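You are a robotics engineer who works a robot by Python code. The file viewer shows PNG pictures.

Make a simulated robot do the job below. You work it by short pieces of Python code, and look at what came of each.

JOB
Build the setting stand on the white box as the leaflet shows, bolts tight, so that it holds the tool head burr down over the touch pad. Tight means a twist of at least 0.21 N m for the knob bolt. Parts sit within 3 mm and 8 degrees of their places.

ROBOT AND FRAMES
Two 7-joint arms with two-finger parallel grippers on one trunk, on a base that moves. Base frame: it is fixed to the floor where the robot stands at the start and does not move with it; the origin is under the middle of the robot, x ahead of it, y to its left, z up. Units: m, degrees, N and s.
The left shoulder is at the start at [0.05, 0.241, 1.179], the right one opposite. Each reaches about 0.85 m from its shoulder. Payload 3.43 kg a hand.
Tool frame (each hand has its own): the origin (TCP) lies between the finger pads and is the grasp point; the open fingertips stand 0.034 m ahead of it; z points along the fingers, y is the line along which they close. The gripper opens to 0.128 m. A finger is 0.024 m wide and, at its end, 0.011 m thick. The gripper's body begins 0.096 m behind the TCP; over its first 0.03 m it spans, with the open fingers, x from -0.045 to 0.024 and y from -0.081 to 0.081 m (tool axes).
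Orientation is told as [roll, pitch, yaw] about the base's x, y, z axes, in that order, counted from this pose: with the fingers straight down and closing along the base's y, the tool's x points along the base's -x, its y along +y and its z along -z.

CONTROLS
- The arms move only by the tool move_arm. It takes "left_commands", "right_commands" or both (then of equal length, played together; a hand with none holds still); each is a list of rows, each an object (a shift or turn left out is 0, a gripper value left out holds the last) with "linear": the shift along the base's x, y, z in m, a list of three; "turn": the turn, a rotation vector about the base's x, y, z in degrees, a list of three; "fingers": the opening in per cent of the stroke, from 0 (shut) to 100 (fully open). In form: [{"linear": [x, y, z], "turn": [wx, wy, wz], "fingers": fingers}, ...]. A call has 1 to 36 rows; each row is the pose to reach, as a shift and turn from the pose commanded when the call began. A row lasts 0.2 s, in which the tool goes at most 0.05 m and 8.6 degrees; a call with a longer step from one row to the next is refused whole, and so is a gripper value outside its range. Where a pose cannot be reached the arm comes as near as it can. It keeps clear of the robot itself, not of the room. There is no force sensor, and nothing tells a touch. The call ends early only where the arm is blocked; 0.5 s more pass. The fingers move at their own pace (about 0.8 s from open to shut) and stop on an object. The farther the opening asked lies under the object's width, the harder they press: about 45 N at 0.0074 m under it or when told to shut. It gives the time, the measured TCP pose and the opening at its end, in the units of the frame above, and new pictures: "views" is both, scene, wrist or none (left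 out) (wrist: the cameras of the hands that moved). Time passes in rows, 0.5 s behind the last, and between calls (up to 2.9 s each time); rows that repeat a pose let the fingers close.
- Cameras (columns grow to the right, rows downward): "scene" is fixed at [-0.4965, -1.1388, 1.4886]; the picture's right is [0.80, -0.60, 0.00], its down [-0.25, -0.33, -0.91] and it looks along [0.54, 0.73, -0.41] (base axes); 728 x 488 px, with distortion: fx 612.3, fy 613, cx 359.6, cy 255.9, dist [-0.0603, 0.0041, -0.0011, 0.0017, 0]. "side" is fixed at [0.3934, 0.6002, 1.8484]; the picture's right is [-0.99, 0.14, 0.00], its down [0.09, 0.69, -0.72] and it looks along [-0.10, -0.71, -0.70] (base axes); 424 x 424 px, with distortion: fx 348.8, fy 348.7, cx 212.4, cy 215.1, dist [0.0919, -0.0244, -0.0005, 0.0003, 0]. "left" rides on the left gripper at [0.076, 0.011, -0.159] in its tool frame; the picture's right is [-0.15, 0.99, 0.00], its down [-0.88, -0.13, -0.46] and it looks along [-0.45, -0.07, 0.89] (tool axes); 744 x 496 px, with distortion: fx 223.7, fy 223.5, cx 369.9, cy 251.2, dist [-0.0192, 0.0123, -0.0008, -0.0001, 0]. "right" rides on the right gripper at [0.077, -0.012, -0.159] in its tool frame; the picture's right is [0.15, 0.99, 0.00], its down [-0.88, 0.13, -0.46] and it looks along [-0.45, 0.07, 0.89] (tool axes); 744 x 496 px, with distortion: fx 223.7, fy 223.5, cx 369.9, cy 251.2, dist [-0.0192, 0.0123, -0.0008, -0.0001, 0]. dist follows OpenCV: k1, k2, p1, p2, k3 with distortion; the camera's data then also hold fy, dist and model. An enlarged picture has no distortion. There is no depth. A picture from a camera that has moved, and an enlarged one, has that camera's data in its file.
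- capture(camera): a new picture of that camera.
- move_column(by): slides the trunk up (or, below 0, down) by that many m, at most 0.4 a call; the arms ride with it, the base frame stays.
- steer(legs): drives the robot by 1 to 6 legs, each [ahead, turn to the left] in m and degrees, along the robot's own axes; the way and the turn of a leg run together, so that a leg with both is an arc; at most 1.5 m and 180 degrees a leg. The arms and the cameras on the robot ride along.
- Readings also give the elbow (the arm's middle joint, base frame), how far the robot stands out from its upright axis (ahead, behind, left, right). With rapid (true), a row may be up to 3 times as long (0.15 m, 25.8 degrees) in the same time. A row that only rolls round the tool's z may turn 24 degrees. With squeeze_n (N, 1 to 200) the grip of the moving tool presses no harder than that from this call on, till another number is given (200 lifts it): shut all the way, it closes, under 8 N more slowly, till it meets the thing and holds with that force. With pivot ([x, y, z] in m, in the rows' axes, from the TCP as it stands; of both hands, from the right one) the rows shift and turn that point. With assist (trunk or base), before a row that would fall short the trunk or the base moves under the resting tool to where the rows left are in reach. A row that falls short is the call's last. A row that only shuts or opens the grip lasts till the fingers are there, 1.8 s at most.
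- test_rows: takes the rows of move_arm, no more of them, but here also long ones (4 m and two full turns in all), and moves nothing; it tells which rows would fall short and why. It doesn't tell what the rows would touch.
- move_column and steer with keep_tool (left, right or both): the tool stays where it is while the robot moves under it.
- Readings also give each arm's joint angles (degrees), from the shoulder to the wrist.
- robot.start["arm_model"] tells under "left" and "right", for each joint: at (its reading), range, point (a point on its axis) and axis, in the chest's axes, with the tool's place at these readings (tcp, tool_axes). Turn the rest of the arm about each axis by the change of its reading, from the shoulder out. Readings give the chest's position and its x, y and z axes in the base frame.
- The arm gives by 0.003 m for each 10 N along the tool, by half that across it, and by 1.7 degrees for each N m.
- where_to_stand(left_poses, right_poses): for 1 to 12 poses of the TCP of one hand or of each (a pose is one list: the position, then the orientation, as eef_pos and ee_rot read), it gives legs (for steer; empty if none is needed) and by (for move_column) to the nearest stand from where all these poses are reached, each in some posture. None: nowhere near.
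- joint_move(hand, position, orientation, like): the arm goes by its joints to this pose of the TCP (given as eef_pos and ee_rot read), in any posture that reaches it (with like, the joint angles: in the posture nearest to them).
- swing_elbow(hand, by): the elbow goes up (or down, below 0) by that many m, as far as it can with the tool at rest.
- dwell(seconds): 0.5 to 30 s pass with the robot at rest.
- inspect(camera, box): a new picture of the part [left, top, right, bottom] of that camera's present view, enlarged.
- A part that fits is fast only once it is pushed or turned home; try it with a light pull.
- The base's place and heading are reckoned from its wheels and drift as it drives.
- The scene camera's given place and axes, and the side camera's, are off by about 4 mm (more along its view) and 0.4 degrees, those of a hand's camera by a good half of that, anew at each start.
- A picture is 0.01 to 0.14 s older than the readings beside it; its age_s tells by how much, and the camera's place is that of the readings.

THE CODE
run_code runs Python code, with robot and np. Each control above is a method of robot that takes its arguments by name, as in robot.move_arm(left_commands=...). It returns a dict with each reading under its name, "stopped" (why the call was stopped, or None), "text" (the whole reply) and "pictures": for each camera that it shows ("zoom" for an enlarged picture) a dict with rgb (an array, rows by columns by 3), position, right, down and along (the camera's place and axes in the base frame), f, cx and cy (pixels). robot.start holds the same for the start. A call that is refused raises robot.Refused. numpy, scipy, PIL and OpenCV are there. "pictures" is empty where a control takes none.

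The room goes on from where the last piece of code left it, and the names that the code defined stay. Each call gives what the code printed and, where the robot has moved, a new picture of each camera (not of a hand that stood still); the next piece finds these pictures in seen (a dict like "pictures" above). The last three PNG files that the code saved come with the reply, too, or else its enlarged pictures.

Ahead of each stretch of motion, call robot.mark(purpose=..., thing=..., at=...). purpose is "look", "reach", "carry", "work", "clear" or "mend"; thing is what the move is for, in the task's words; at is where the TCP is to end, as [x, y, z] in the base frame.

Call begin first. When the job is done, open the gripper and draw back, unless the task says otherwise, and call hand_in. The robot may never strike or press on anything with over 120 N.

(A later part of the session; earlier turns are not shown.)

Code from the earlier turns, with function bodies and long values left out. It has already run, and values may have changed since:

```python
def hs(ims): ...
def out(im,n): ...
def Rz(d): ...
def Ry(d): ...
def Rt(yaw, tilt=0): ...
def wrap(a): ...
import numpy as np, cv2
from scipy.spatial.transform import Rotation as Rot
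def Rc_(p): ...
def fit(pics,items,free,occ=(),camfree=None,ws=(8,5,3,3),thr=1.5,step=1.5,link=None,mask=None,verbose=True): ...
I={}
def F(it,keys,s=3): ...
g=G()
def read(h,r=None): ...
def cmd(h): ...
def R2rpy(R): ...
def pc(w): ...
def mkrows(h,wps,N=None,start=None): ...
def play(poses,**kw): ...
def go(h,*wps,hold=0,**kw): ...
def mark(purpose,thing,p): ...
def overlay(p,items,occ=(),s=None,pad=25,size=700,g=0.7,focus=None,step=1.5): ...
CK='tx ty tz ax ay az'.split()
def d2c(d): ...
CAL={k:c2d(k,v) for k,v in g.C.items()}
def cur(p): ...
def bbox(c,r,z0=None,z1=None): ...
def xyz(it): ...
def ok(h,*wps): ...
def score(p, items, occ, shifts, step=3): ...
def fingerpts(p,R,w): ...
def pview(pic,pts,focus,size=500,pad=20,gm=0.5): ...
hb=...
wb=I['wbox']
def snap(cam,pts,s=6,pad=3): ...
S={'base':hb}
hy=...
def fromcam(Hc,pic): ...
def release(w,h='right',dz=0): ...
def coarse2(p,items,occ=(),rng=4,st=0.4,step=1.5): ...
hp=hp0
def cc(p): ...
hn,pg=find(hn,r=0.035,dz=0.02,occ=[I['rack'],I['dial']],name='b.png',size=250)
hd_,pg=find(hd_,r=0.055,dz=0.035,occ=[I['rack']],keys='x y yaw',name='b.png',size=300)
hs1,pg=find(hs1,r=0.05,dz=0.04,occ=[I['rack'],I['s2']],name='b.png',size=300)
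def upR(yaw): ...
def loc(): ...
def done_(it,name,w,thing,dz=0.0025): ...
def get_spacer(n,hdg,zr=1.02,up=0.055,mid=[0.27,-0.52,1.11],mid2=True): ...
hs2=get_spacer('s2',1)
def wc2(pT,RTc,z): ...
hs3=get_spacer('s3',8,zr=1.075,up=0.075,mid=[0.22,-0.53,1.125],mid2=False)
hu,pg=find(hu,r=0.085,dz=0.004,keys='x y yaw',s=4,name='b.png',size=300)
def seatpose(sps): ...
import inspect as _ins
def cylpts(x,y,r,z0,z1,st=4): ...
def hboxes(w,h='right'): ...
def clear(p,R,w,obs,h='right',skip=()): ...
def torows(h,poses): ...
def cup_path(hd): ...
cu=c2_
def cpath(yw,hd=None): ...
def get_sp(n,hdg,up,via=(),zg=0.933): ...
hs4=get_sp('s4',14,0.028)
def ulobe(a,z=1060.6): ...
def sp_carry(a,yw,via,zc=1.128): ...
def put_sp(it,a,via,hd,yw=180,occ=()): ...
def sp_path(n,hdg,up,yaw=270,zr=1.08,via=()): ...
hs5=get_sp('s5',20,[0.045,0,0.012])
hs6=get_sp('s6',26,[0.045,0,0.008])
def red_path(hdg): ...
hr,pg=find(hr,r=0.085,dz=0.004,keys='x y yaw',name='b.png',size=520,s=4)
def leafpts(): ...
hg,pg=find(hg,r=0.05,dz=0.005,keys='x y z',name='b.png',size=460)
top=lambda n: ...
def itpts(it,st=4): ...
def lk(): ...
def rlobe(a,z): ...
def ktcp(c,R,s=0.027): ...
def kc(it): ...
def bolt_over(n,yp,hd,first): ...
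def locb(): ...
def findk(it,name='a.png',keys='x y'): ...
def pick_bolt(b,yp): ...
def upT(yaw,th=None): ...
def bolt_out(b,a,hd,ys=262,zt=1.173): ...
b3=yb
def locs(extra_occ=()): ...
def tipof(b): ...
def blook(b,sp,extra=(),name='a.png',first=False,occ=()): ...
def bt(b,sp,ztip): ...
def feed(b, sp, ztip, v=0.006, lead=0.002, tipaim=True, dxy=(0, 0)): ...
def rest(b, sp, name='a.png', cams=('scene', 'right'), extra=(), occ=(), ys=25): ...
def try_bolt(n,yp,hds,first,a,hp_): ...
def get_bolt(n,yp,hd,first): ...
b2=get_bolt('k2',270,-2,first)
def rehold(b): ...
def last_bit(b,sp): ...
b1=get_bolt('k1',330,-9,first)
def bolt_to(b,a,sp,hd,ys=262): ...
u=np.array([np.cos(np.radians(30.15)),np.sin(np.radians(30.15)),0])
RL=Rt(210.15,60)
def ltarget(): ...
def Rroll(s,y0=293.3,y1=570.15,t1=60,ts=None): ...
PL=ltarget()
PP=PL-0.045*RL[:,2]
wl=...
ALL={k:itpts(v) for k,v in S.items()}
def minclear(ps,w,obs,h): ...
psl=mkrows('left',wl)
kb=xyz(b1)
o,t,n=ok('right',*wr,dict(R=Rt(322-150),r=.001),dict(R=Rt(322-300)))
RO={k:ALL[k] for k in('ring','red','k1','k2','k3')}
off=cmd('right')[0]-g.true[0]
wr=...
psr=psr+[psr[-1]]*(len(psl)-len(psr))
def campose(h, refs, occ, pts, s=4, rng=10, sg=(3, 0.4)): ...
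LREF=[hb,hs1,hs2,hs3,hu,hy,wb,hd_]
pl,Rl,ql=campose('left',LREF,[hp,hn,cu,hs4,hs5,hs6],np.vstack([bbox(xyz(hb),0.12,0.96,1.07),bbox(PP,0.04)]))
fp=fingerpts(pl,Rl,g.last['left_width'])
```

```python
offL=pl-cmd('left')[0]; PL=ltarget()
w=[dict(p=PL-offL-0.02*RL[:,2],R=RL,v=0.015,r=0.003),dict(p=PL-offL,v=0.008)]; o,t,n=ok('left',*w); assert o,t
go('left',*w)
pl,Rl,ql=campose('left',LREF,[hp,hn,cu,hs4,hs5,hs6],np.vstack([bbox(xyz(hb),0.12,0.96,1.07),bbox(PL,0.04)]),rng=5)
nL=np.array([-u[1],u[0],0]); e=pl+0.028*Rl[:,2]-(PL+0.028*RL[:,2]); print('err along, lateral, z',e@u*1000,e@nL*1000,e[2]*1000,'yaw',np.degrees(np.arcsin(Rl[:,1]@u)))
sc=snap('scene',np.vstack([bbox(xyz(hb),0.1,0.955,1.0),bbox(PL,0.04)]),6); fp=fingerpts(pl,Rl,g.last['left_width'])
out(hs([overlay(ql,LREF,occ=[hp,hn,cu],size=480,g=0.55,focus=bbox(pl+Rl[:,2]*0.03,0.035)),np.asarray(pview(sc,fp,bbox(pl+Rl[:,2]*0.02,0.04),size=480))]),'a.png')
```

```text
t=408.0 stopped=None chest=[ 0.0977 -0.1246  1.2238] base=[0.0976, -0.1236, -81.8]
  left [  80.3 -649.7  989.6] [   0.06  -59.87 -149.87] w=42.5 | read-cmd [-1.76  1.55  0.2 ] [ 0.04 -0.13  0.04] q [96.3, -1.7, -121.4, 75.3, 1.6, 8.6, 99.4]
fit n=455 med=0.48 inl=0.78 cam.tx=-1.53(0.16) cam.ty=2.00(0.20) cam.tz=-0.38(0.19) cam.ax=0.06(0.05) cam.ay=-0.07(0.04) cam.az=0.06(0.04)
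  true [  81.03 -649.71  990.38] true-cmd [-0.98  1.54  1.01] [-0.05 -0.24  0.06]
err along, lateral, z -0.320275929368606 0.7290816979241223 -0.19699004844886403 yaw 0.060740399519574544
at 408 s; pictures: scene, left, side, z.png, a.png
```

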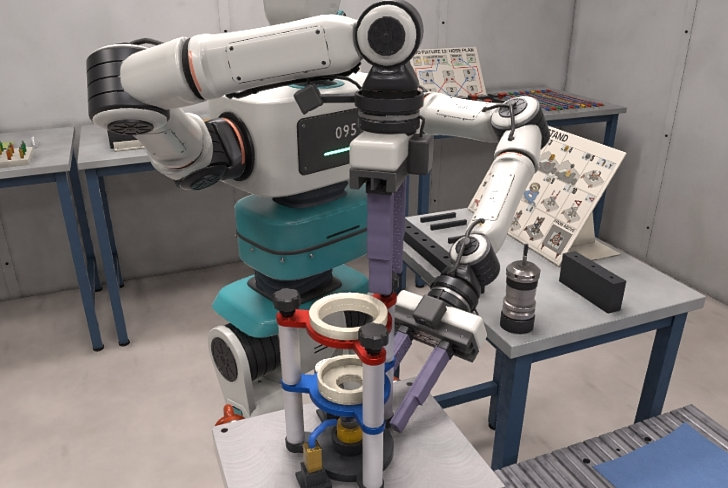

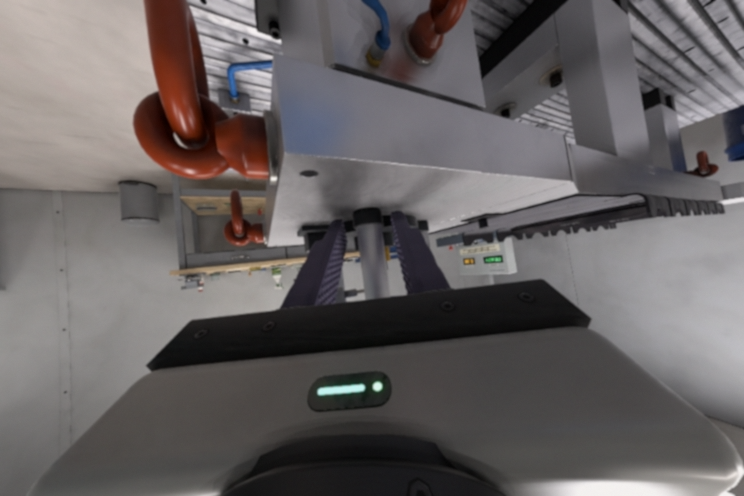

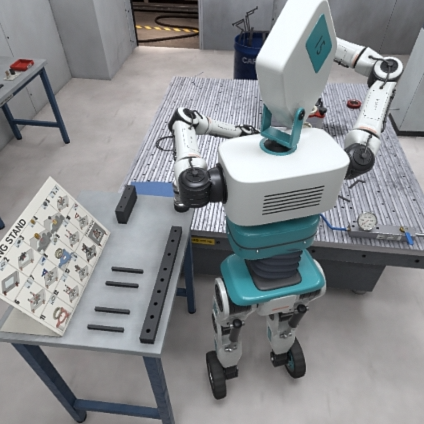

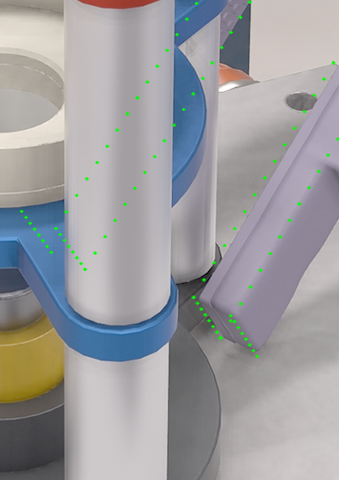

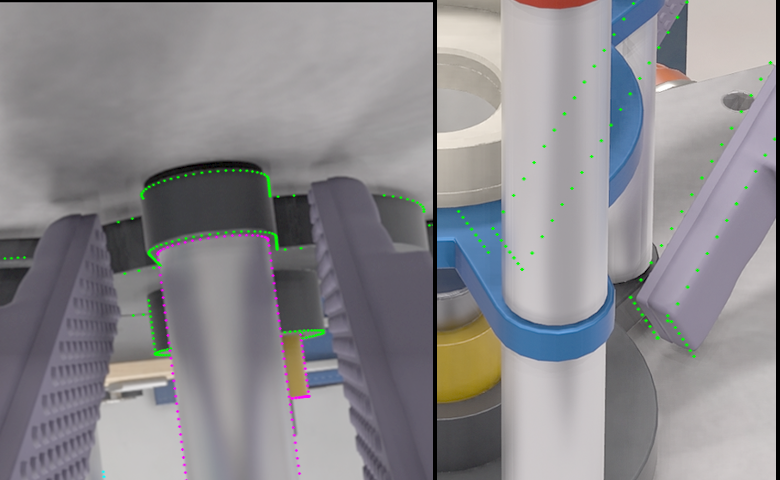

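```python
p0,R0_=cmd('left'); p1_=p0-nL*0.0006
mark('work','base plate (steadying the stand)',p1_)
play({'left':[(p1_,R0_,None),(p1_,R0_,None),(p1_,R0_,0)]})
def standfit(name='a.png',h='right',bolts=(),size=420,ref=None,vb=True):
    # stand and knobs from the scene camera and the right hand's camera; gives the hand's true pose
    c=xyz(hb); sc=snap('scene',np.vstack([bbox(c,0.10,0.955,1.0),bbox(c,0.09,1.13,1.19)]),6)
    p=snap(h,np.vstack([bbox(c,0.16,0.955,0.97),bbox(c,0.09,1.13,1.19)]),4); c0=cur(p); h0=c0['occ'][0]; hrel=(Rc_(c0).T@(xyz(h0)-c0['position']),Rc_(c0).T@h0['R0'])
    q=dict(p); q.pop('tcp'); hi=dict(h0); lh=sc['occ'][0]; q['occ']=[hi,lh]; sc['occ']=[hi,lh]; A=dict(k='cal',n='cam',**{k:0 for k in CK})
    def link():
        q['adj']=d2c(A); t,Rp=fromcam(hrel,q); hi.update(x=t[0]*1000,y=t[1]*1000,z=t[2]*1000,R0=Rp)
    link(); refs=[hr,hg,hu,cu,hb,wb,hs1,hs2,hs3,hs4,hs5,hs6]; oc=[hp,hn,hd_,hy]
    sh=coarse2(q,[hr,hg],oc+g.inb,5,0.5,3); A.update(zip(CK[:3],Rc_(cur(q)).T@(-sh))); link()
    fit([q],refs,F(A,'tx ty tz',2)+F(A,'ax ay az',.3),occ=oc+g.inb,link=link,ws=(8,5,3),step=3,verbose=False)
    for b in bolts:
        b['rx']=b['ry']=0; ob=oc+[hr,hg]+[k for k in g.inb if k is not b]
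        y0=b['yaw']; z0=b['z']; best=(-1,0,0); 
        for d in np.arange(-30,30,4):
            b['yaw']=y0+d; zs=np.arange(-4,2.1,0.4); s_=score(sc,[b],ob,[(0,0,z) for z in zs],1.0)+score(q,[b],ob,[(0,0,z) for z in zs],1.0); best=max(best,(s_.max(),d,zs[s_.argmax()]))
        b['yaw']=y0+best[1]; b['z']=z0+best[2]
    fr=F(A,'tx ty tz',2)+F(A,'ax ay az',.3)+F(hr,'x y',1)+F(hr,'z',.15)+F(hr,'yaw',.7)+F(hg,'x y',1)+F(hu,'x y',1)+F(hu,'yaw',.7)+F(hb,'x y',1)+F(hb,'yaw',.7)
    for s_ in(hs1,hs2,hs3,hs4,hs5,hs6,cu): fr+=F(s_,'x y',.5)
    for b in bolts: fr+=F(b,'x y z',.7)+F(b,'yaw',3)
    fit([sc,q],refs+list(bolts),fr,occ=oc+[k for k in g.inb if all(k is not b for b in bolts)],link=link,ws=(5,3,2),step=2.5,verbose=False)
    pt,Rt_=xyz(hi),hi['R0']; pc_,Rc=cmd(h); g.true=(pt,Rt_); g.view=(sc,q)
    print('  base %.2f %.2f yaw %.2f | blue %.2f %.2f %.2f | red %.2f %.2f %.2f z %.2f'%(hb['x'],hb['y'],hb['yaw'],hu['x'],hu['y'],hu['yaw'],hr['x'],hr['y'],hr['yaw'],hr['z']))
    for b in bolts: print('  %s xy %.2f %.2f gap %.2f yaw %.1f'%(b['n'],b['x'],b['y'],b['z']-hr['z']-8,b['yaw']))
    print('  hand true',(pt*1000).round(2),'true-cmd',((pt-pc_)*1000).round(2),Rot.from_matrix(Rt_@Rc.T).as_rotvec(degrees=True).round(2),'w %.1f'%(g.last[h+'_width']*1000))
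    if name:
        b=ref or (bolts[0] if bolts else hg); f=bbox(xyz(b),0.026,1.135,1.18)
        out(hs([overlay(p_,list(bolts)+[hr,hg],occ=[k for k in g.inb if all(k is not b for b in bolts)],size=size,focus=f,g=0.55) for p_ in(sc,q)]),name)
standfit(bolts=[b1,b2,b3])
```

```text
t=409.4 stopped=None chest=[ 0.0976 -0.1245  1.2238] base=[0.0976, -0.1236, -81.8]
  left [  80.5 -651.7  990.8] [  -0.04  -59.77 -149.87] w=25.8 | read-cmd [-1.81  0.07  1.4 ] [ 0.13 -0.19 -0.05] q [96.4, -1.8, -121.4, 75.0, 1.7, 8.9, 99.4]
  base 8.68 -692.71 yaw -89.85 | blue 8.71 -692.42 -90.04 | red 8.75 -692.38 -90.01 z 1138.64
  k1 xy 67.22 -658.13 gap 4.71 yaw -38.4
  k2 xy 8.73 -760.27 gap 4.53 yaw 21.7
  k3 xy -50.24 -658.53 gap 4.49 yaw -37.0
  hand true [  67.71 -657.08 1197.39] true-cmd [-0.67  1.15 -1.11] [-0.09 -0.05  0.12] w 43.7
at 409 s; pictures: scene, left, side, a.png
```

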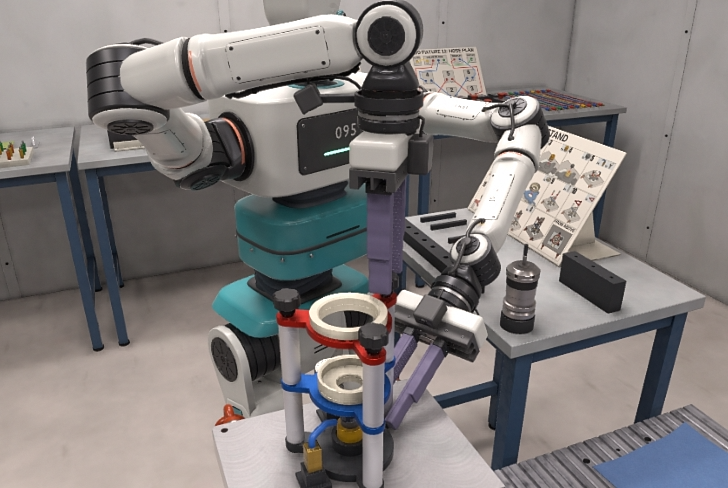

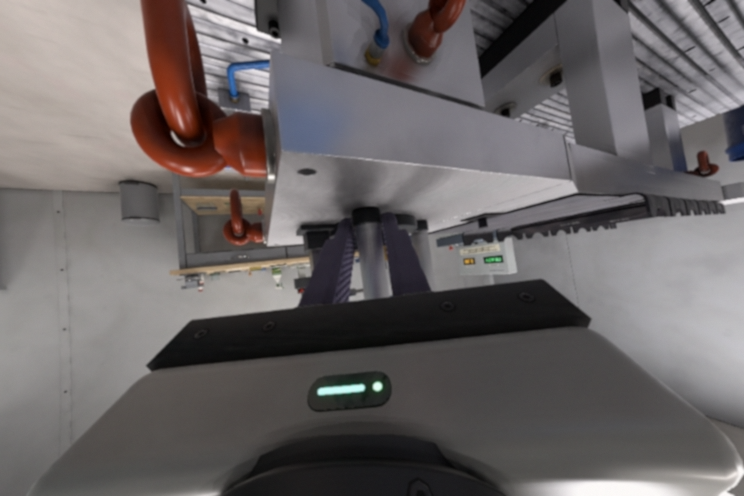

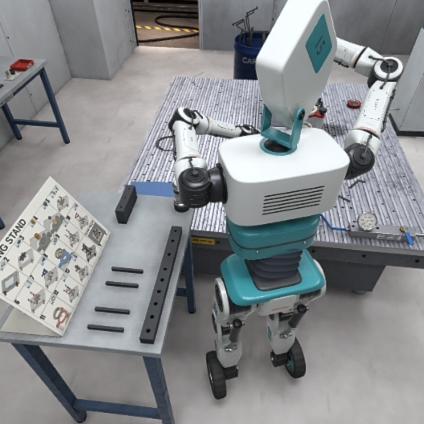

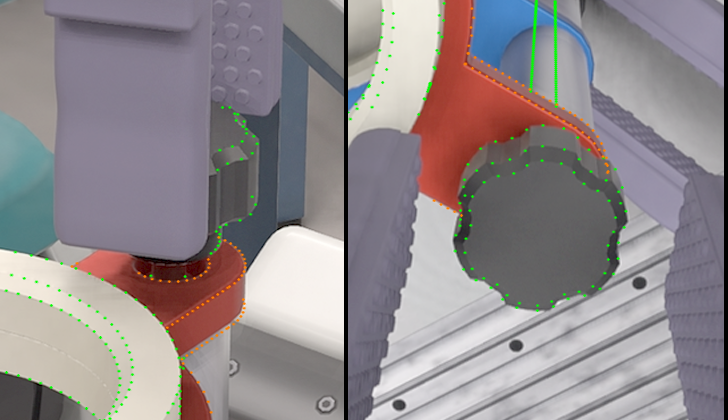

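```python
def spinrows(p,R,dyaw,dz=0,rate=22,f=None):
    # roll about the upright with soft start and stop
    n=1
    while True:
        v=np.minimum(np.minimum(np.arange(1,n+1),np.arange(n,0,-1))*9.,rate)
        if v.sum()>=abs(dyaw): break
        n+=1
    s=np.cumsum(v)/v.sum(); return [(p+[0,0,dz*a],R@Rz(-dyaw*a),f) for a in s]
p0,R0_=cmd('right'); e=np.array([67.4,-658.2,1196.0])/1000-g.true[0]; p1_=p0+e
mark('work','knob bolt',p1_)
ps=[(p1_,R0_,None),(p1_,R0_,0)]+spinrows(p1_-[0,0,0.0004],R0_,-120,dz=-0.001)
print(R2rpy(ps[-1][1]))
assert abs(wrap(R2rpy(ps[-1][1])[2]-202))<1
play({'right':ps},squeeze_n=20); b1['yaw']-=120
standfit(bolts=[b1])
```

```text
[   0.    0. -158.]
t=412.6 stopped=None chest=[ 0.0973 -0.1233  1.2234] base=[0.0976, -0.1236, -81.8]
  right [  65.1 -660.8 1197.5] [  -0.07   -0.27 -158.21] w=28.6 | read-cmd [-2.94 -1.45  1.75] [-0.03  0.28 -0.21] q [136.4, 34.3, -125.4, 79.1, -53.2, 92.9, -57.0]
  base 8.69 -692.76 yaw -89.81 | blue 8.72 -692.37 -90.08 | red 8.89 -691.85 -90.12 z 1138.74
  k1 xy 67.42 -658.04 gap 4.12 yaw -158.1
  hand true [  66.73 -658.28 1196.09] true-cmd [-1.34  1.07  0.37] [-0.09  0.28 -0.09] w 28.6
at 413 s; pictures: scene, right, side, a.png
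```

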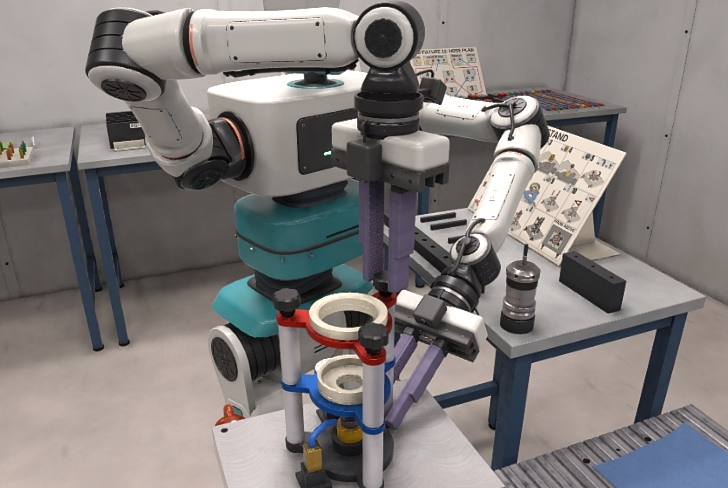

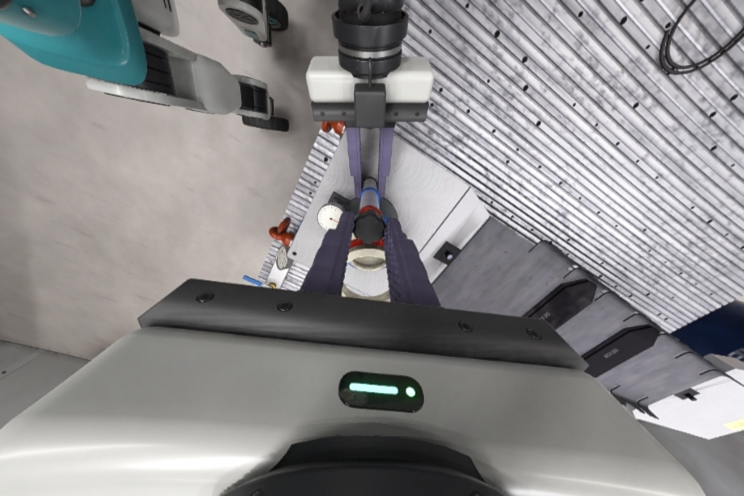

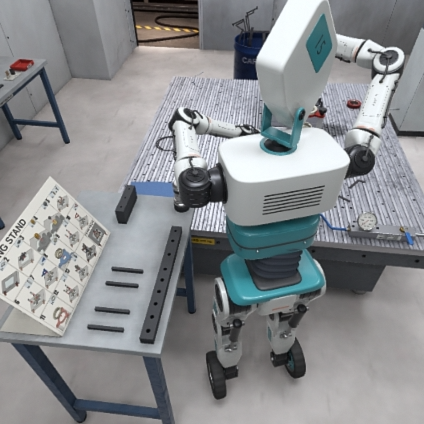

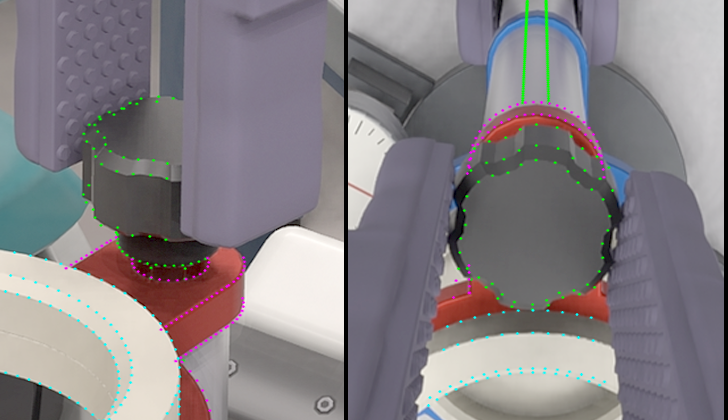

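```python
p0,R0_=cmd('right')
play({'right':spinrows(p0,R0_,-180,dz=-0.0005)}); b1['yaw']-=180; b1['z']-=0.5
standfit(bolts=[b1]); print(b1['z'])
```

```text
t=414.9 stopped=None chest=[ 0.0974 -0.1234  1.223 ] base=[0.0976, -0.1236, -81.8]
  right [  66.8 -658.8 1197. ] [ 0.17 -0.13 21.89] w=28.6 | read-cmd [-1.25  0.58  1.75] [ 0.21 -0.06 -0.11] q [137.7, 33.4, -127.8, 79.2, -51.4, 91.6, 122.2]
  base 8.66 -692.74 yaw -89.76 | blue 8.75 -692.36 -90.12 | red 8.73 -692.23 -90.10 z 1139.00
  k1 xy 67.46 -658.17 gap 3.39 yaw -338.7
  hand true [  68.34 -657.8  1195.15] true-cmd [ 0.27  1.55 -0.06] [-0.01 -0.03 -0.09] w 28.6
1150.3895552604306
at 415 s; pictures: scene, right, side, a.png
```

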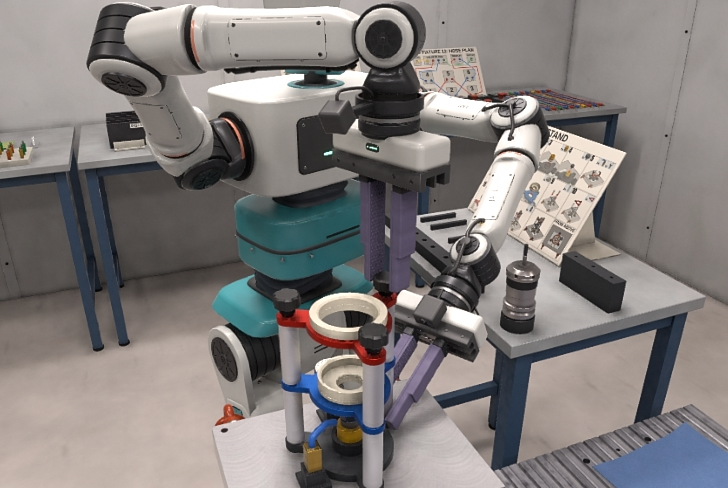

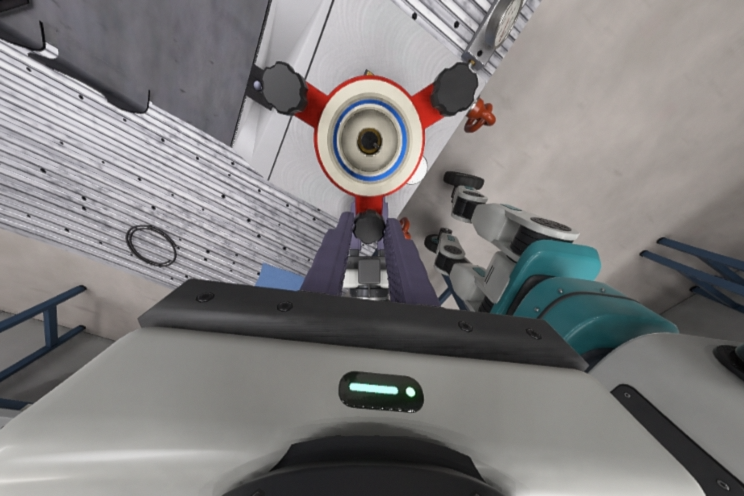

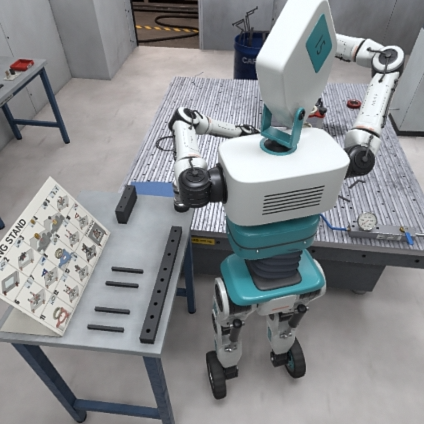

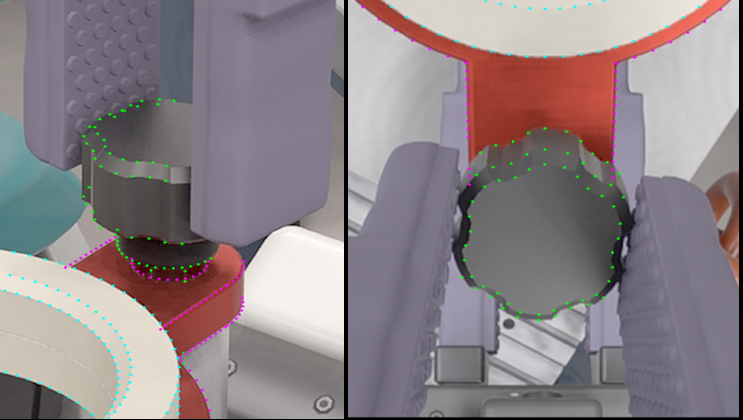

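```python
_s=_ins.getsource(standfit).replace("+F(hr,'z',.15)",""); exec(_s); hr['z']=1138.65
def cycle(b,dyaw=300,back=300,dz=-0.0008,up=0.0003,exy=(0,0),pre=0,rate=23):
    p0,R0_=cmd('right'); ps=[]
    if pre: ps+=spinrows(p0,R0_,-pre); R0_=ps[-1][1]
    ps+=[(p0,R0_,pc(0.038))]
    rr=spinrows(p0,R0_,back,dz=up,rate=23.5); n=len(rr); rr=[(p+np.r_[exy,0]*(i+1)/n/1000,R,f) for i,(p,R,f) in enumerate(rr)]; ps+=rr
    p1,R1,_=ps[-1]; ps+=[(p1,R1,0)]
    if dyaw: ps+=spinrows(p1,R1,-dyaw,dz=dz,rate=rate)
    assert len(ps)<=36,len(ps)
    play({'right':ps}); b['yaw']=float(wrap(b['yaw']-dyaw-pre)); b['z']=max(1146.7,b['z']-(dyaw+pre)/360); b['turned']=b.get('turned',0)+dyaw+pre
b1['turned']=300
cycle(b1,pre=30); standfit(bolts=[b1])
```

```text
t=423.9 stopped=None chest=[ 0.0973 -0.1233  1.2233] base=[0.0976, -0.1236, -81.8]
  right [  66.1 -660.2 1195.9] [ 0.19  0.06 -8.01] w=28.6 | read-cmd [-1.95 -0.82  1.15] [ 0.2   0.03 -0.01] q [138.9, 32.5, -130.5, 79.3, -49.7, 90.2, 151.1]
  base 8.67 -692.76 yaw -89.77 | blue 8.78 -692.43 -90.15 | red 8.77 -692.34 -90.02 z 1138.65
  k1 xy 67.41 -658.27 gap 2.81 yaw 53.2
  hand true [  67.5  -658.29 1193.66] true-cmd [-0.56  1.06 -1.05] [-0.06 -0.17  0.11] w 28.6
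at 424 s; pictures: scene, right, side, a.png
```

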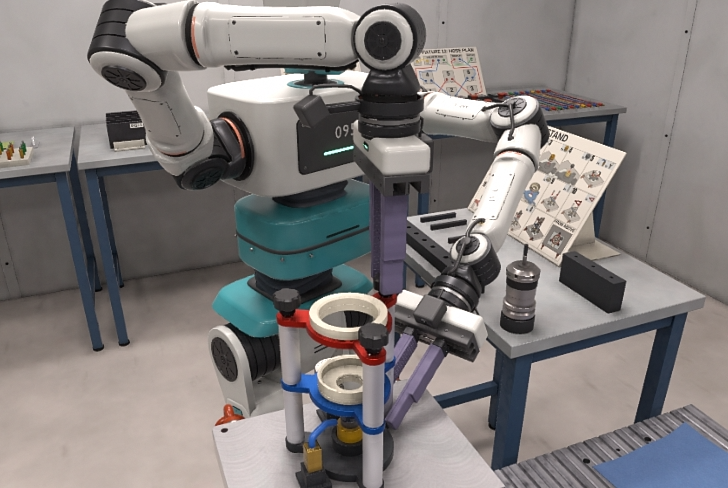

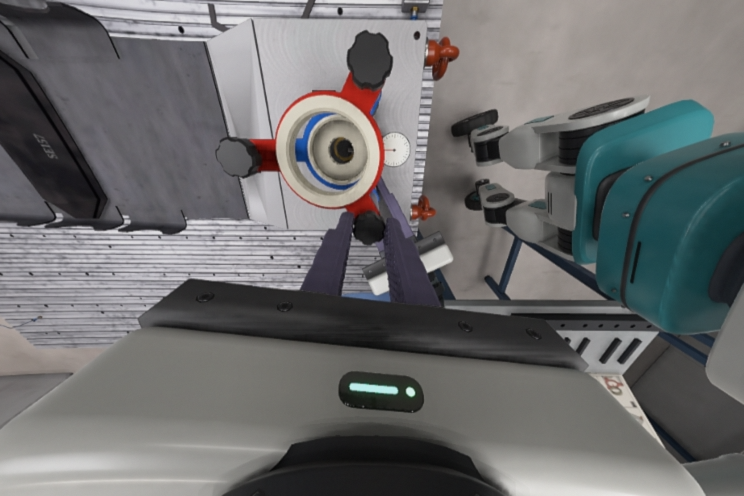

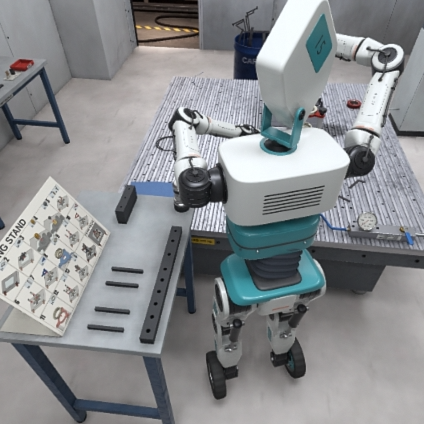

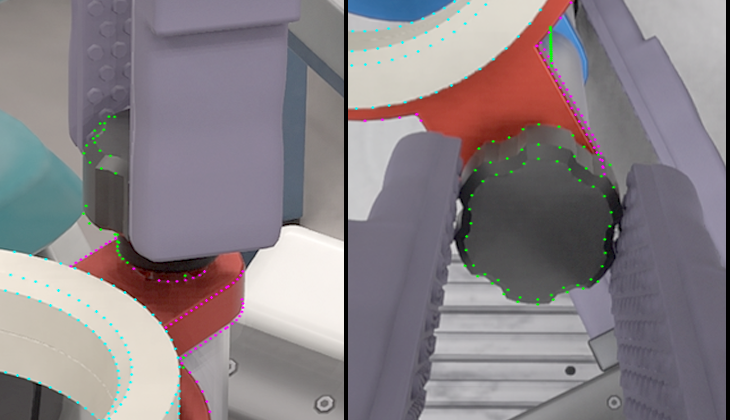

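```python
for k in range(3):
    cycle(b1,up=0.0008); standfit(bolts=[b1])
    assert abs(hb['x']-8.7)<0.6 and abs(hb['y']+692.7)<0.6 and g.true[0][2]>1.1925
print(b1['turned'])
```

```text
t=431.9 stopped=None chest=[ 0.0974 -0.1233  1.2229] base=[0.0976, -0.1235, -81.8]
  right [  66.  -660.1 1195.9] [-0.11  0.26 -8.21] w=29.2 | read-cmd [-2.07 -0.74  1.15] [-0.07  0.27 -0.21] q [138.3, 32.9, -129.2, 79.3, -50.7, 90.9, 151.9]
  base 8.73 -692.81 yaw -89.86 | blue 8.80 -692.45 -90.15 | red 8.78 -692.40 -90.07 z 1138.65
  k1 xy 67.45 -658.34 gap 1.96 yaw 112.7
  hand true [  67.48 -658.25 1193.69] true-cmd [-0.59  1.1  -1.02] [-0.2   0.11 -0.05] w 29.2
t=439.9 stopped=None chest=[ 0.0978 -0.1234  1.2248] base=[0.0976, -0.1236, -81.8]
  right [  66.1 -660.3 1196.2] [ 0.09 -0.04 -7.91] w=29.1 | read-cmd [-1.93 -0.91  1.45] [ 0.09 -0.05  0.09] q [138.2, 33.2, -129.1, 79.4, -50.7, 90.8, 151.6]
  base 8.75 -692.82 yaw -89.87 | blue 8.83 -692.49 -90.17 | red 8.83 -692.41 -90.11 z 1138.65
  k1 xy 67.50 -658.39 gap 1.13 yaw 172.9
  hand true [  67.61 -658.4  1193.95] true-cmd [-0.46  0.95 -0.76] [-0.06 -0.19  0.06] w 29.1
t=448.2 stopped=None chest=[ 0.0977 -0.1234  1.225 ] base=[0.0976, -0.1235, -81.8]
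  right [  65.5 -659.2 1196. ] [ 0.29  0.36 -7.71] w=29.2 | read-cmd [-2.59  0.17  1.25] [0.34 0.32 0.29] q [136.8, 33.8, -126.9, 79.1, -52.1, 92.2, 152.0]
  base 8.79 -692.84 yaw -89.94 | blue 8.74 -692.49 -90.16 | red 8.76 -692.40 -90.26 z 1138.65
  k1 xy 67.51 -658.62 gap 0.65 yaw -128.9
  hand true [  67.08 -658.68 1193.73] true-cmd [-0.99  0.68 -0.99] [0.27 0.23 0.22] w 29.2
1530
at 448 s; pictures: scene, side, a.png
```

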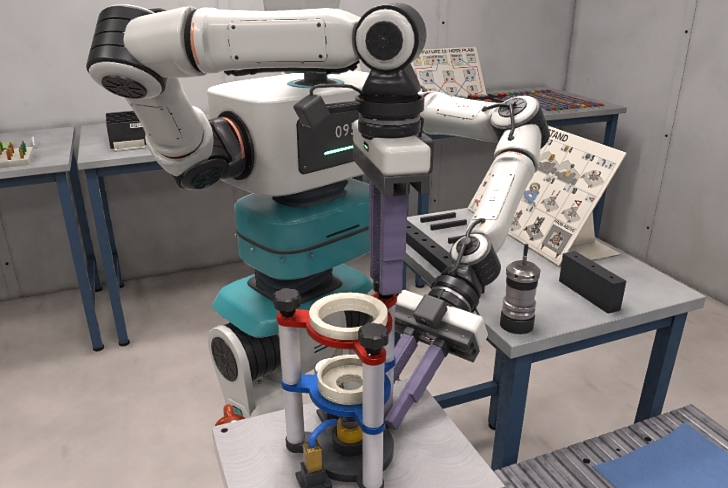

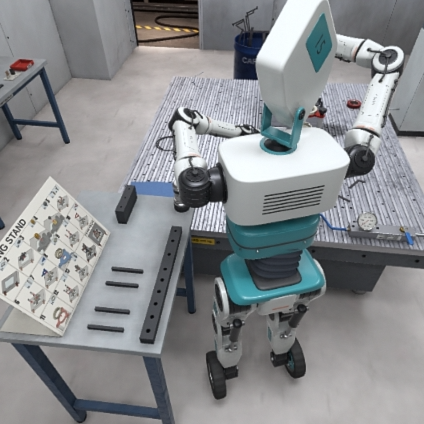

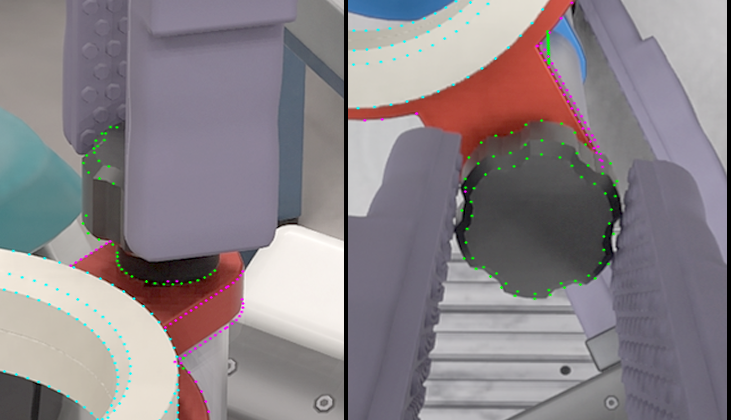

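```python
def twist(h='right',n=1):
    pc_,Rc=cmd(h); return Rot.from_matrix(g.true[1]@Rc.T).as_rotvec(degrees=True)[2]
print('left read-cmd',(read('left')[0]-cmd('left')[0])*1000,Rot.from_matrix(read('left')[1]@cmd('left')[1].T).as_rotvec(degrees=True))
p0,R0_=cmd('right'); play({'right':[(p0,R0_@Rz(3),None),(p0,R0_@Rz(6),None)]})
standfit(bolts=[b1]); print('twist',twist(),'-> N m',twist()/1.7)
```

```text
left read-cmd [-1.568  -0.0756  1.4008] [ 0.0874 -0.2131 -0.0614]
t=448.9 stopped=None chest=[ 0.0977 -0.1235  1.225 ] base=[0.0976, -0.1236, -81.8]
  right [  66.1 -661.  1194.7] [  0.3    0.06 -13.81] w=29.1 | read-cmd [-1.97 -1.64 -0.05] [ 0.3  -0.02  0.19] q [137.3, 33.6, -127.7, 79.2, -51.5, 91.6, 157.7]
  base 8.79 -692.84 yaw -89.96 | blue 8.79 -692.51 -90.15 | red 8.81 -692.43 -90.18 z 1138.65
  k1 xy 67.45 -658.51 gap 0.60 yaw -128.8
  hand true [  67.49 -658.68 1193.86] true-cmd [-0.58  0.67 -0.86] [ 0.19 -0.15  0.34] w 29.1
twist 0.337602169772206 -> N m 0.1985895116307094
at 449 s; pictures: scene, right, side, a.png
```

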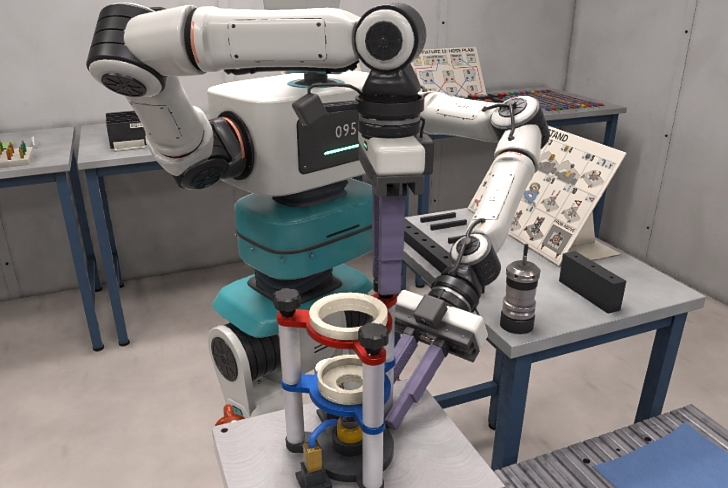

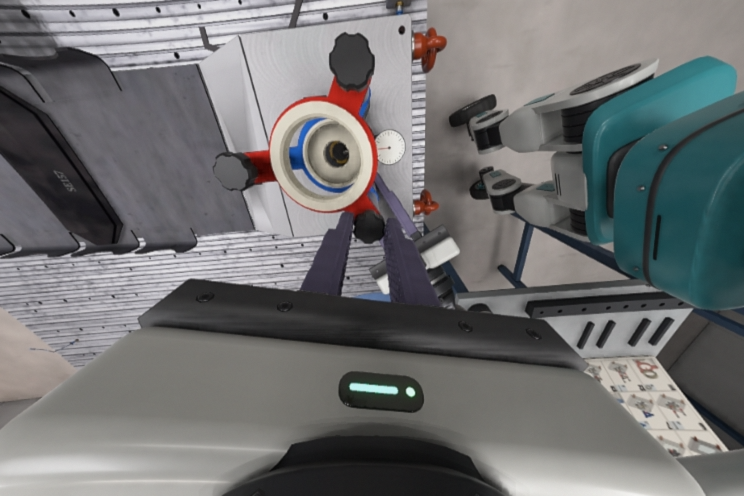

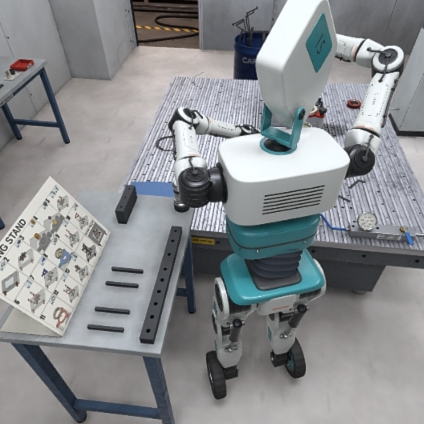

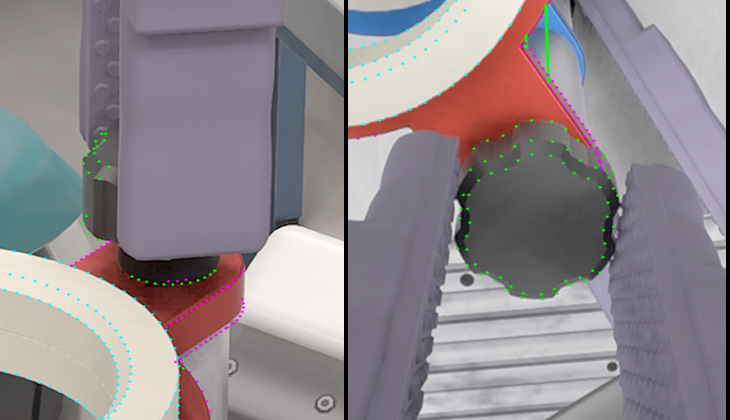

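```python
p0,R0_=cmd('right'); play({'right':[(p0,R0_,0),(p0,R0_@Rz(4),None),(p0,R0_@Rz(8),None)]},squeeze_n=40)
standfit(bolts=[b1]); print('twist',twist(),'-> N m',twist()/1.7)
```

```text
t=449.9 stopped=None chest=[ 0.0978 -0.1235  1.225 ] base=[0.0976, -0.1236, -81.8]
  right [  66.5 -661.1 1194.8] [  0.     0.26 -21.41] w=28.2 | read-cmd [-1.53 -1.74  0.05] [0.1  0.24 0.59] q [138.0, 33.1, -128.8, 79.3, -50.9, 91.0, 165.2]
  base 8.78 -692.75 yaw -90.02 | blue 8.73 -692.58 -90.15 | red 8.79 -692.38 -90.30 z 1138.65
  k1 xy 67.51 -658.56 gap 0.62 yaw -129.4
  hand true [  68.12 -658.76 1193.9 ] true-cmd [ 0.05  0.59 -0.81] [-0.01  0.12  0.54] w 28.2
twist 0.536295707519383 -> N m 0.3154680632466959
at 450 s; pictures: scene, right, side, a.png
```

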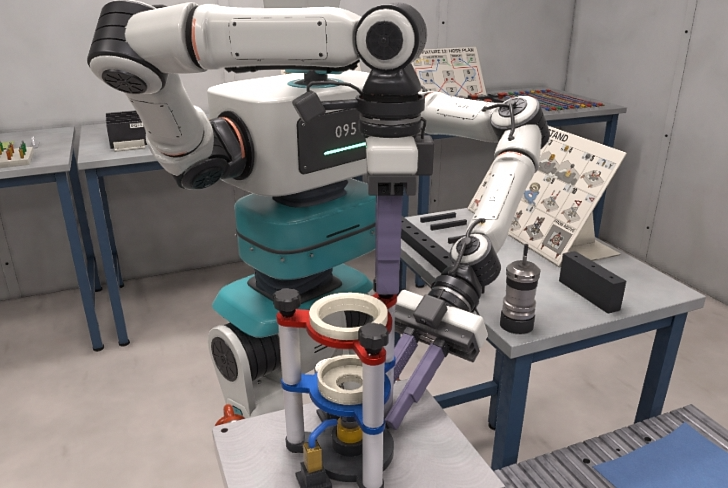

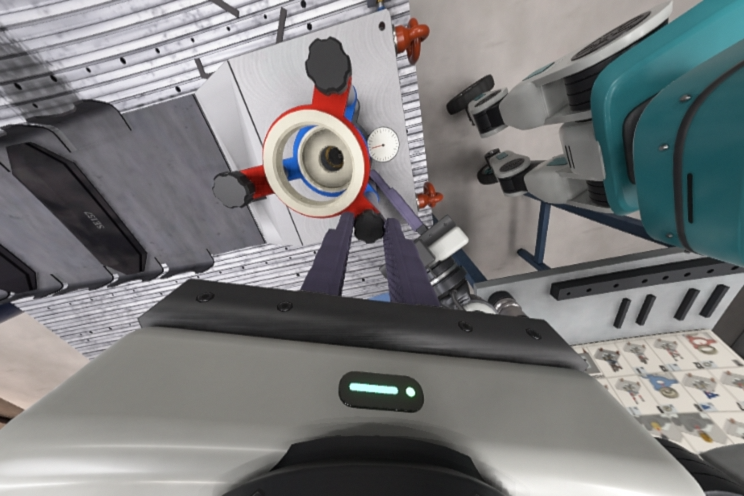

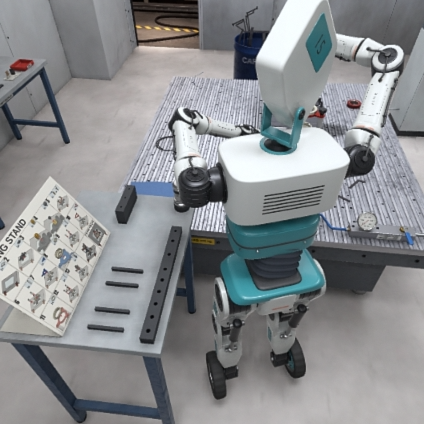

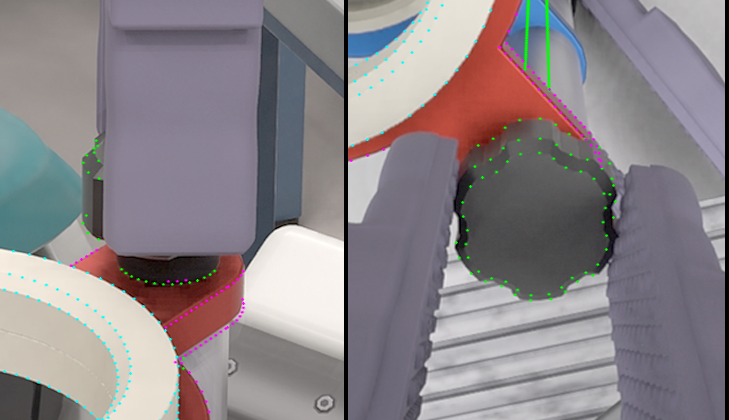

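```python
p0,R0_=cmd('right'); ps=[(p0,R0_,pc(0.038))]+spinrows(p0,R0_,72); p1,R1,_=ps[-1]; ps+=[(p1,R1,0)]+spinrows(p1,R1,-60,rate=14)
play({'right':ps},squeeze_n=200)
y0=b1['yaw']; standfit(bolts=[b1]); print('twist',twist(),'-> N m',twist()/1.7,'knob turned',b1['yaw']-y0)
```

```text
t=453.9 stopped=None chest=[ 0.0984 -0.1244  1.2225] base=[0.0976, -0.1235, -81.8]
  right [  67.5 -660.3 1195.2] [-0.01  0.06 -9.51] w=28.1 | read-cmd [-0.6  -0.91  0.45] [0.   0.06 0.49] q [137.0, 33.8, -126.9, 79.3, -52.1, 91.8, 154.0]
  base 8.80 -692.81 yaw -90.03 | blue 8.75 -692.52 -90.16 | red 8.77 -692.45 -90.24 z 1138.65
  k1 xy 67.51 -658.57 gap 0.59 yaw -149.0
  hand true [  68.46 -658.67 1193.65] true-cmd [ 0.39  0.68 -1.07] [-0.03 -0.06  0.48] w 28.1
twist 0.4810608181498059 -> N m 0.282976951852827 knob turned -19.5749129255276
at 454 s; pictures: scene, right, side, a.png
```

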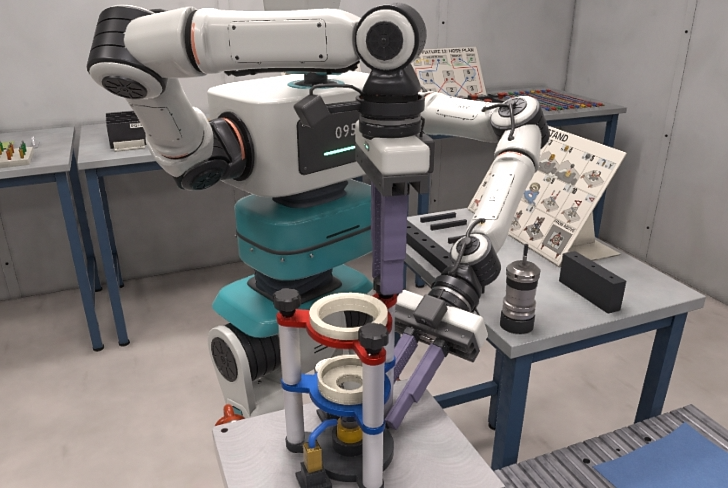

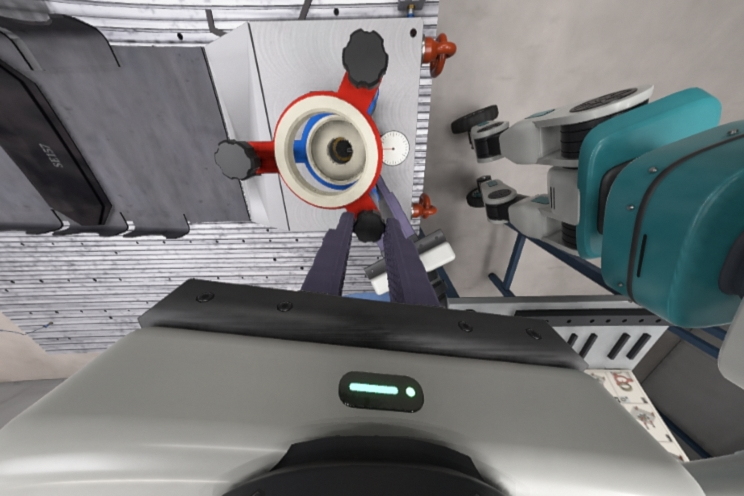

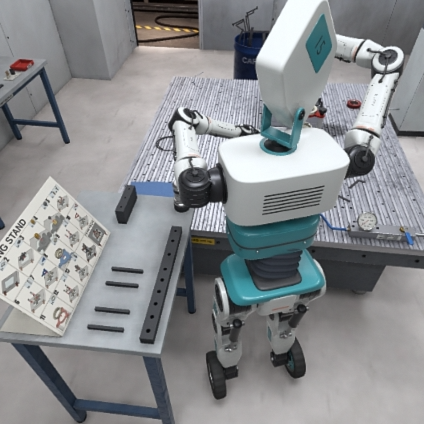

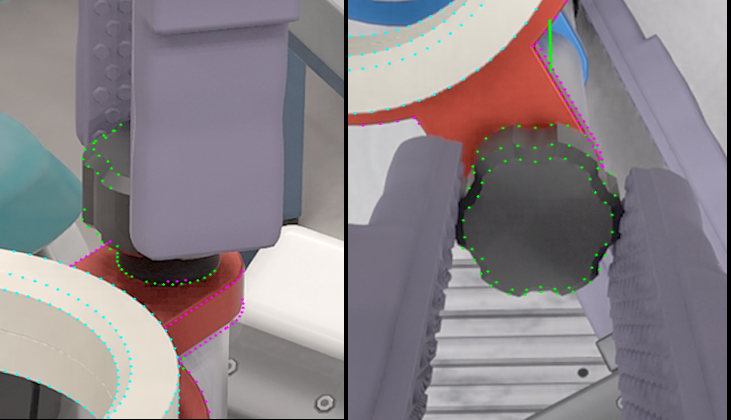

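```python
def hop(sp,yaw,n=18,zt=1.1955,w=0.044):
    p0,R0_=cmd('right'); off=p0-g.true[0]; off[:2]*=0.7; pt=np.array([sp['x']/1000,sp['y']/1000,zt])+off
    y0=R2rpy(R0_)[2]; dy=(yaw-y0)%360; ps=[(p0,R0_,pc(w))]
    sm=lambda s:(lambda x:x*x*(3-2*x))(np.clip(s,0,1))
    v=np.minimum(np.minimum(np.arange(1,n+1),np.arange(n,0,-1))*8.,21); ry=np.cumsum(v)/v.sum()
    for i in range(1,n+1):
        a=sm((i-3)/(n-7)); p=p0+a*(pt-p0); p[2]+=0.024*min(sm(i/3.5),sm((n-i)/3.5)); ps.append((p,Rt(y0+dy*ry[i-1]),None))
    return ps
def rows_ok(h,ps): t=robot.test_rows(**{h+'_commands':torows(h,ps)})['text']; return 'every row' in t,t
ps=hop(hs4,280); print(rows_ok('right',ps+spinrows(ps[-1][0],ps[-1][1],-300)))
RO={k:itpts(v,3) for k,v in dict(ring=hg,red=hr,k1=b1,k2=b2,k3=b3).items()}
offz=cmd('right')[0]-g.true[0]
cl=minclear([(p-offz*[.7,.7,1],R,f) for p,R,f in ps],0.044,RO,'right'); print(cl)
```

```text
(True, 'every row is in reach')
[(3.0, 'ring', 'f-'), (6.8, 'k1', 'f+'), (8.6, 'k1', 'f+'), (15.1, 'k1', 'f+'), (16.1, 'k1', 'f-'), (15.1, 'k1', 'f-'), (15.3, 'k1', 'f-'), (15.5, 'k1', 'f-'), (15.8, 'k1', 'f-'), (15.5, 'k3', 'f+'), (13.7, 'k3', 'f+'), (13.8, 'k3', 'f+'), (14.0, 'k3', 'f-'), (14.2, 'k3', 'f-'), (14.7, 'k3', 'f-'), (13.5, 'k3', 'f-'), (7.5, 'k3', 'f-'), (6.6, 'k3', 'f-'), (4.7, 'ring', 'f+')]
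at 454 s; pictures: scene, side
```

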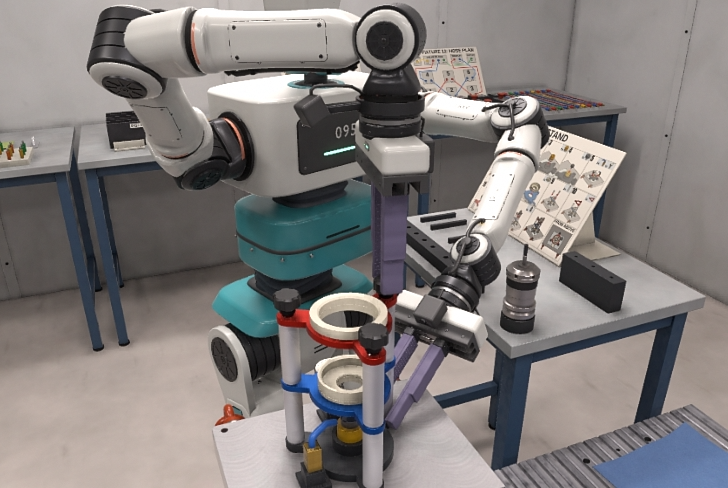

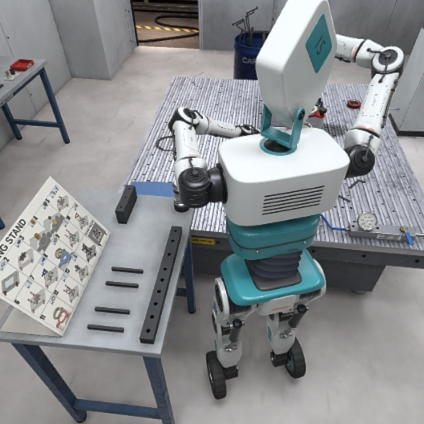

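```python
mark('reach','knob bolt',ps[-1][0])
play({'right':ps[:1]}); play({'right':ps[1:]},rapid=True)
standfit(bolts=[b3,b1])
sc=g.view[0]; out(hs([np.asarray(pview(sc,None,bbox(xyz(b1),0.02,1.137,1.17),size=420,gm=0.6)),overlay(sc,[b1,hr,hg],size=420,focus=bbox(xyz(b1),0.02,1.137,1.17),g=0.6,pad=20)]),'b.png')
```

```text
t=454.7 stopped=None chest=[ 0.0983 -0.1247  1.2226] base=[0.0976, -0.1236, -81.8]
  right [  66.7 -661.4 1195.3] [ -0.01  -0.14 -10.21] w=44.3 | read-cmd [-1.37 -2.01  0.55] [-0.03 -0.14 -0.21] q [137.1, 33.8, -126.9, 79.1, -52.1, 91.8, 154.5]
t=458.7 stopped=None chest=[ 0.0975 -0.124   1.2235] base=[0.0976, -0.1236, -81.8]
  right [ -51.6 -660.3 1197.7] [  0.04   0.08 -79.91] w=44.3 | read-cmd [-1.48 -1.67  1.11] [ 0.09 -0.02  0.09] q [125.6, 56.4, -102.0, 86.3, -71.3, 109.0, -138.1]
  base 8.83 -692.82 yaw -90.06 | blue 8.84 -692.43 -90.21 | red 9.01 -692.30 -90.20 z 1138.65
  k3 xy -50.03 -658.45 gap 4.46 yaw -37.4
  k1 xy 67.52 -658.58 gap 0.64 yaw -148.9
  hand true [ -50.36 -658.38 1195.24] true-cmd [-0.29  0.27 -1.33] [ 0.03 -0.09  0.08] w 44.3
at 459 s; pictures: scene, right, side, a.png, z.png, b.png
```

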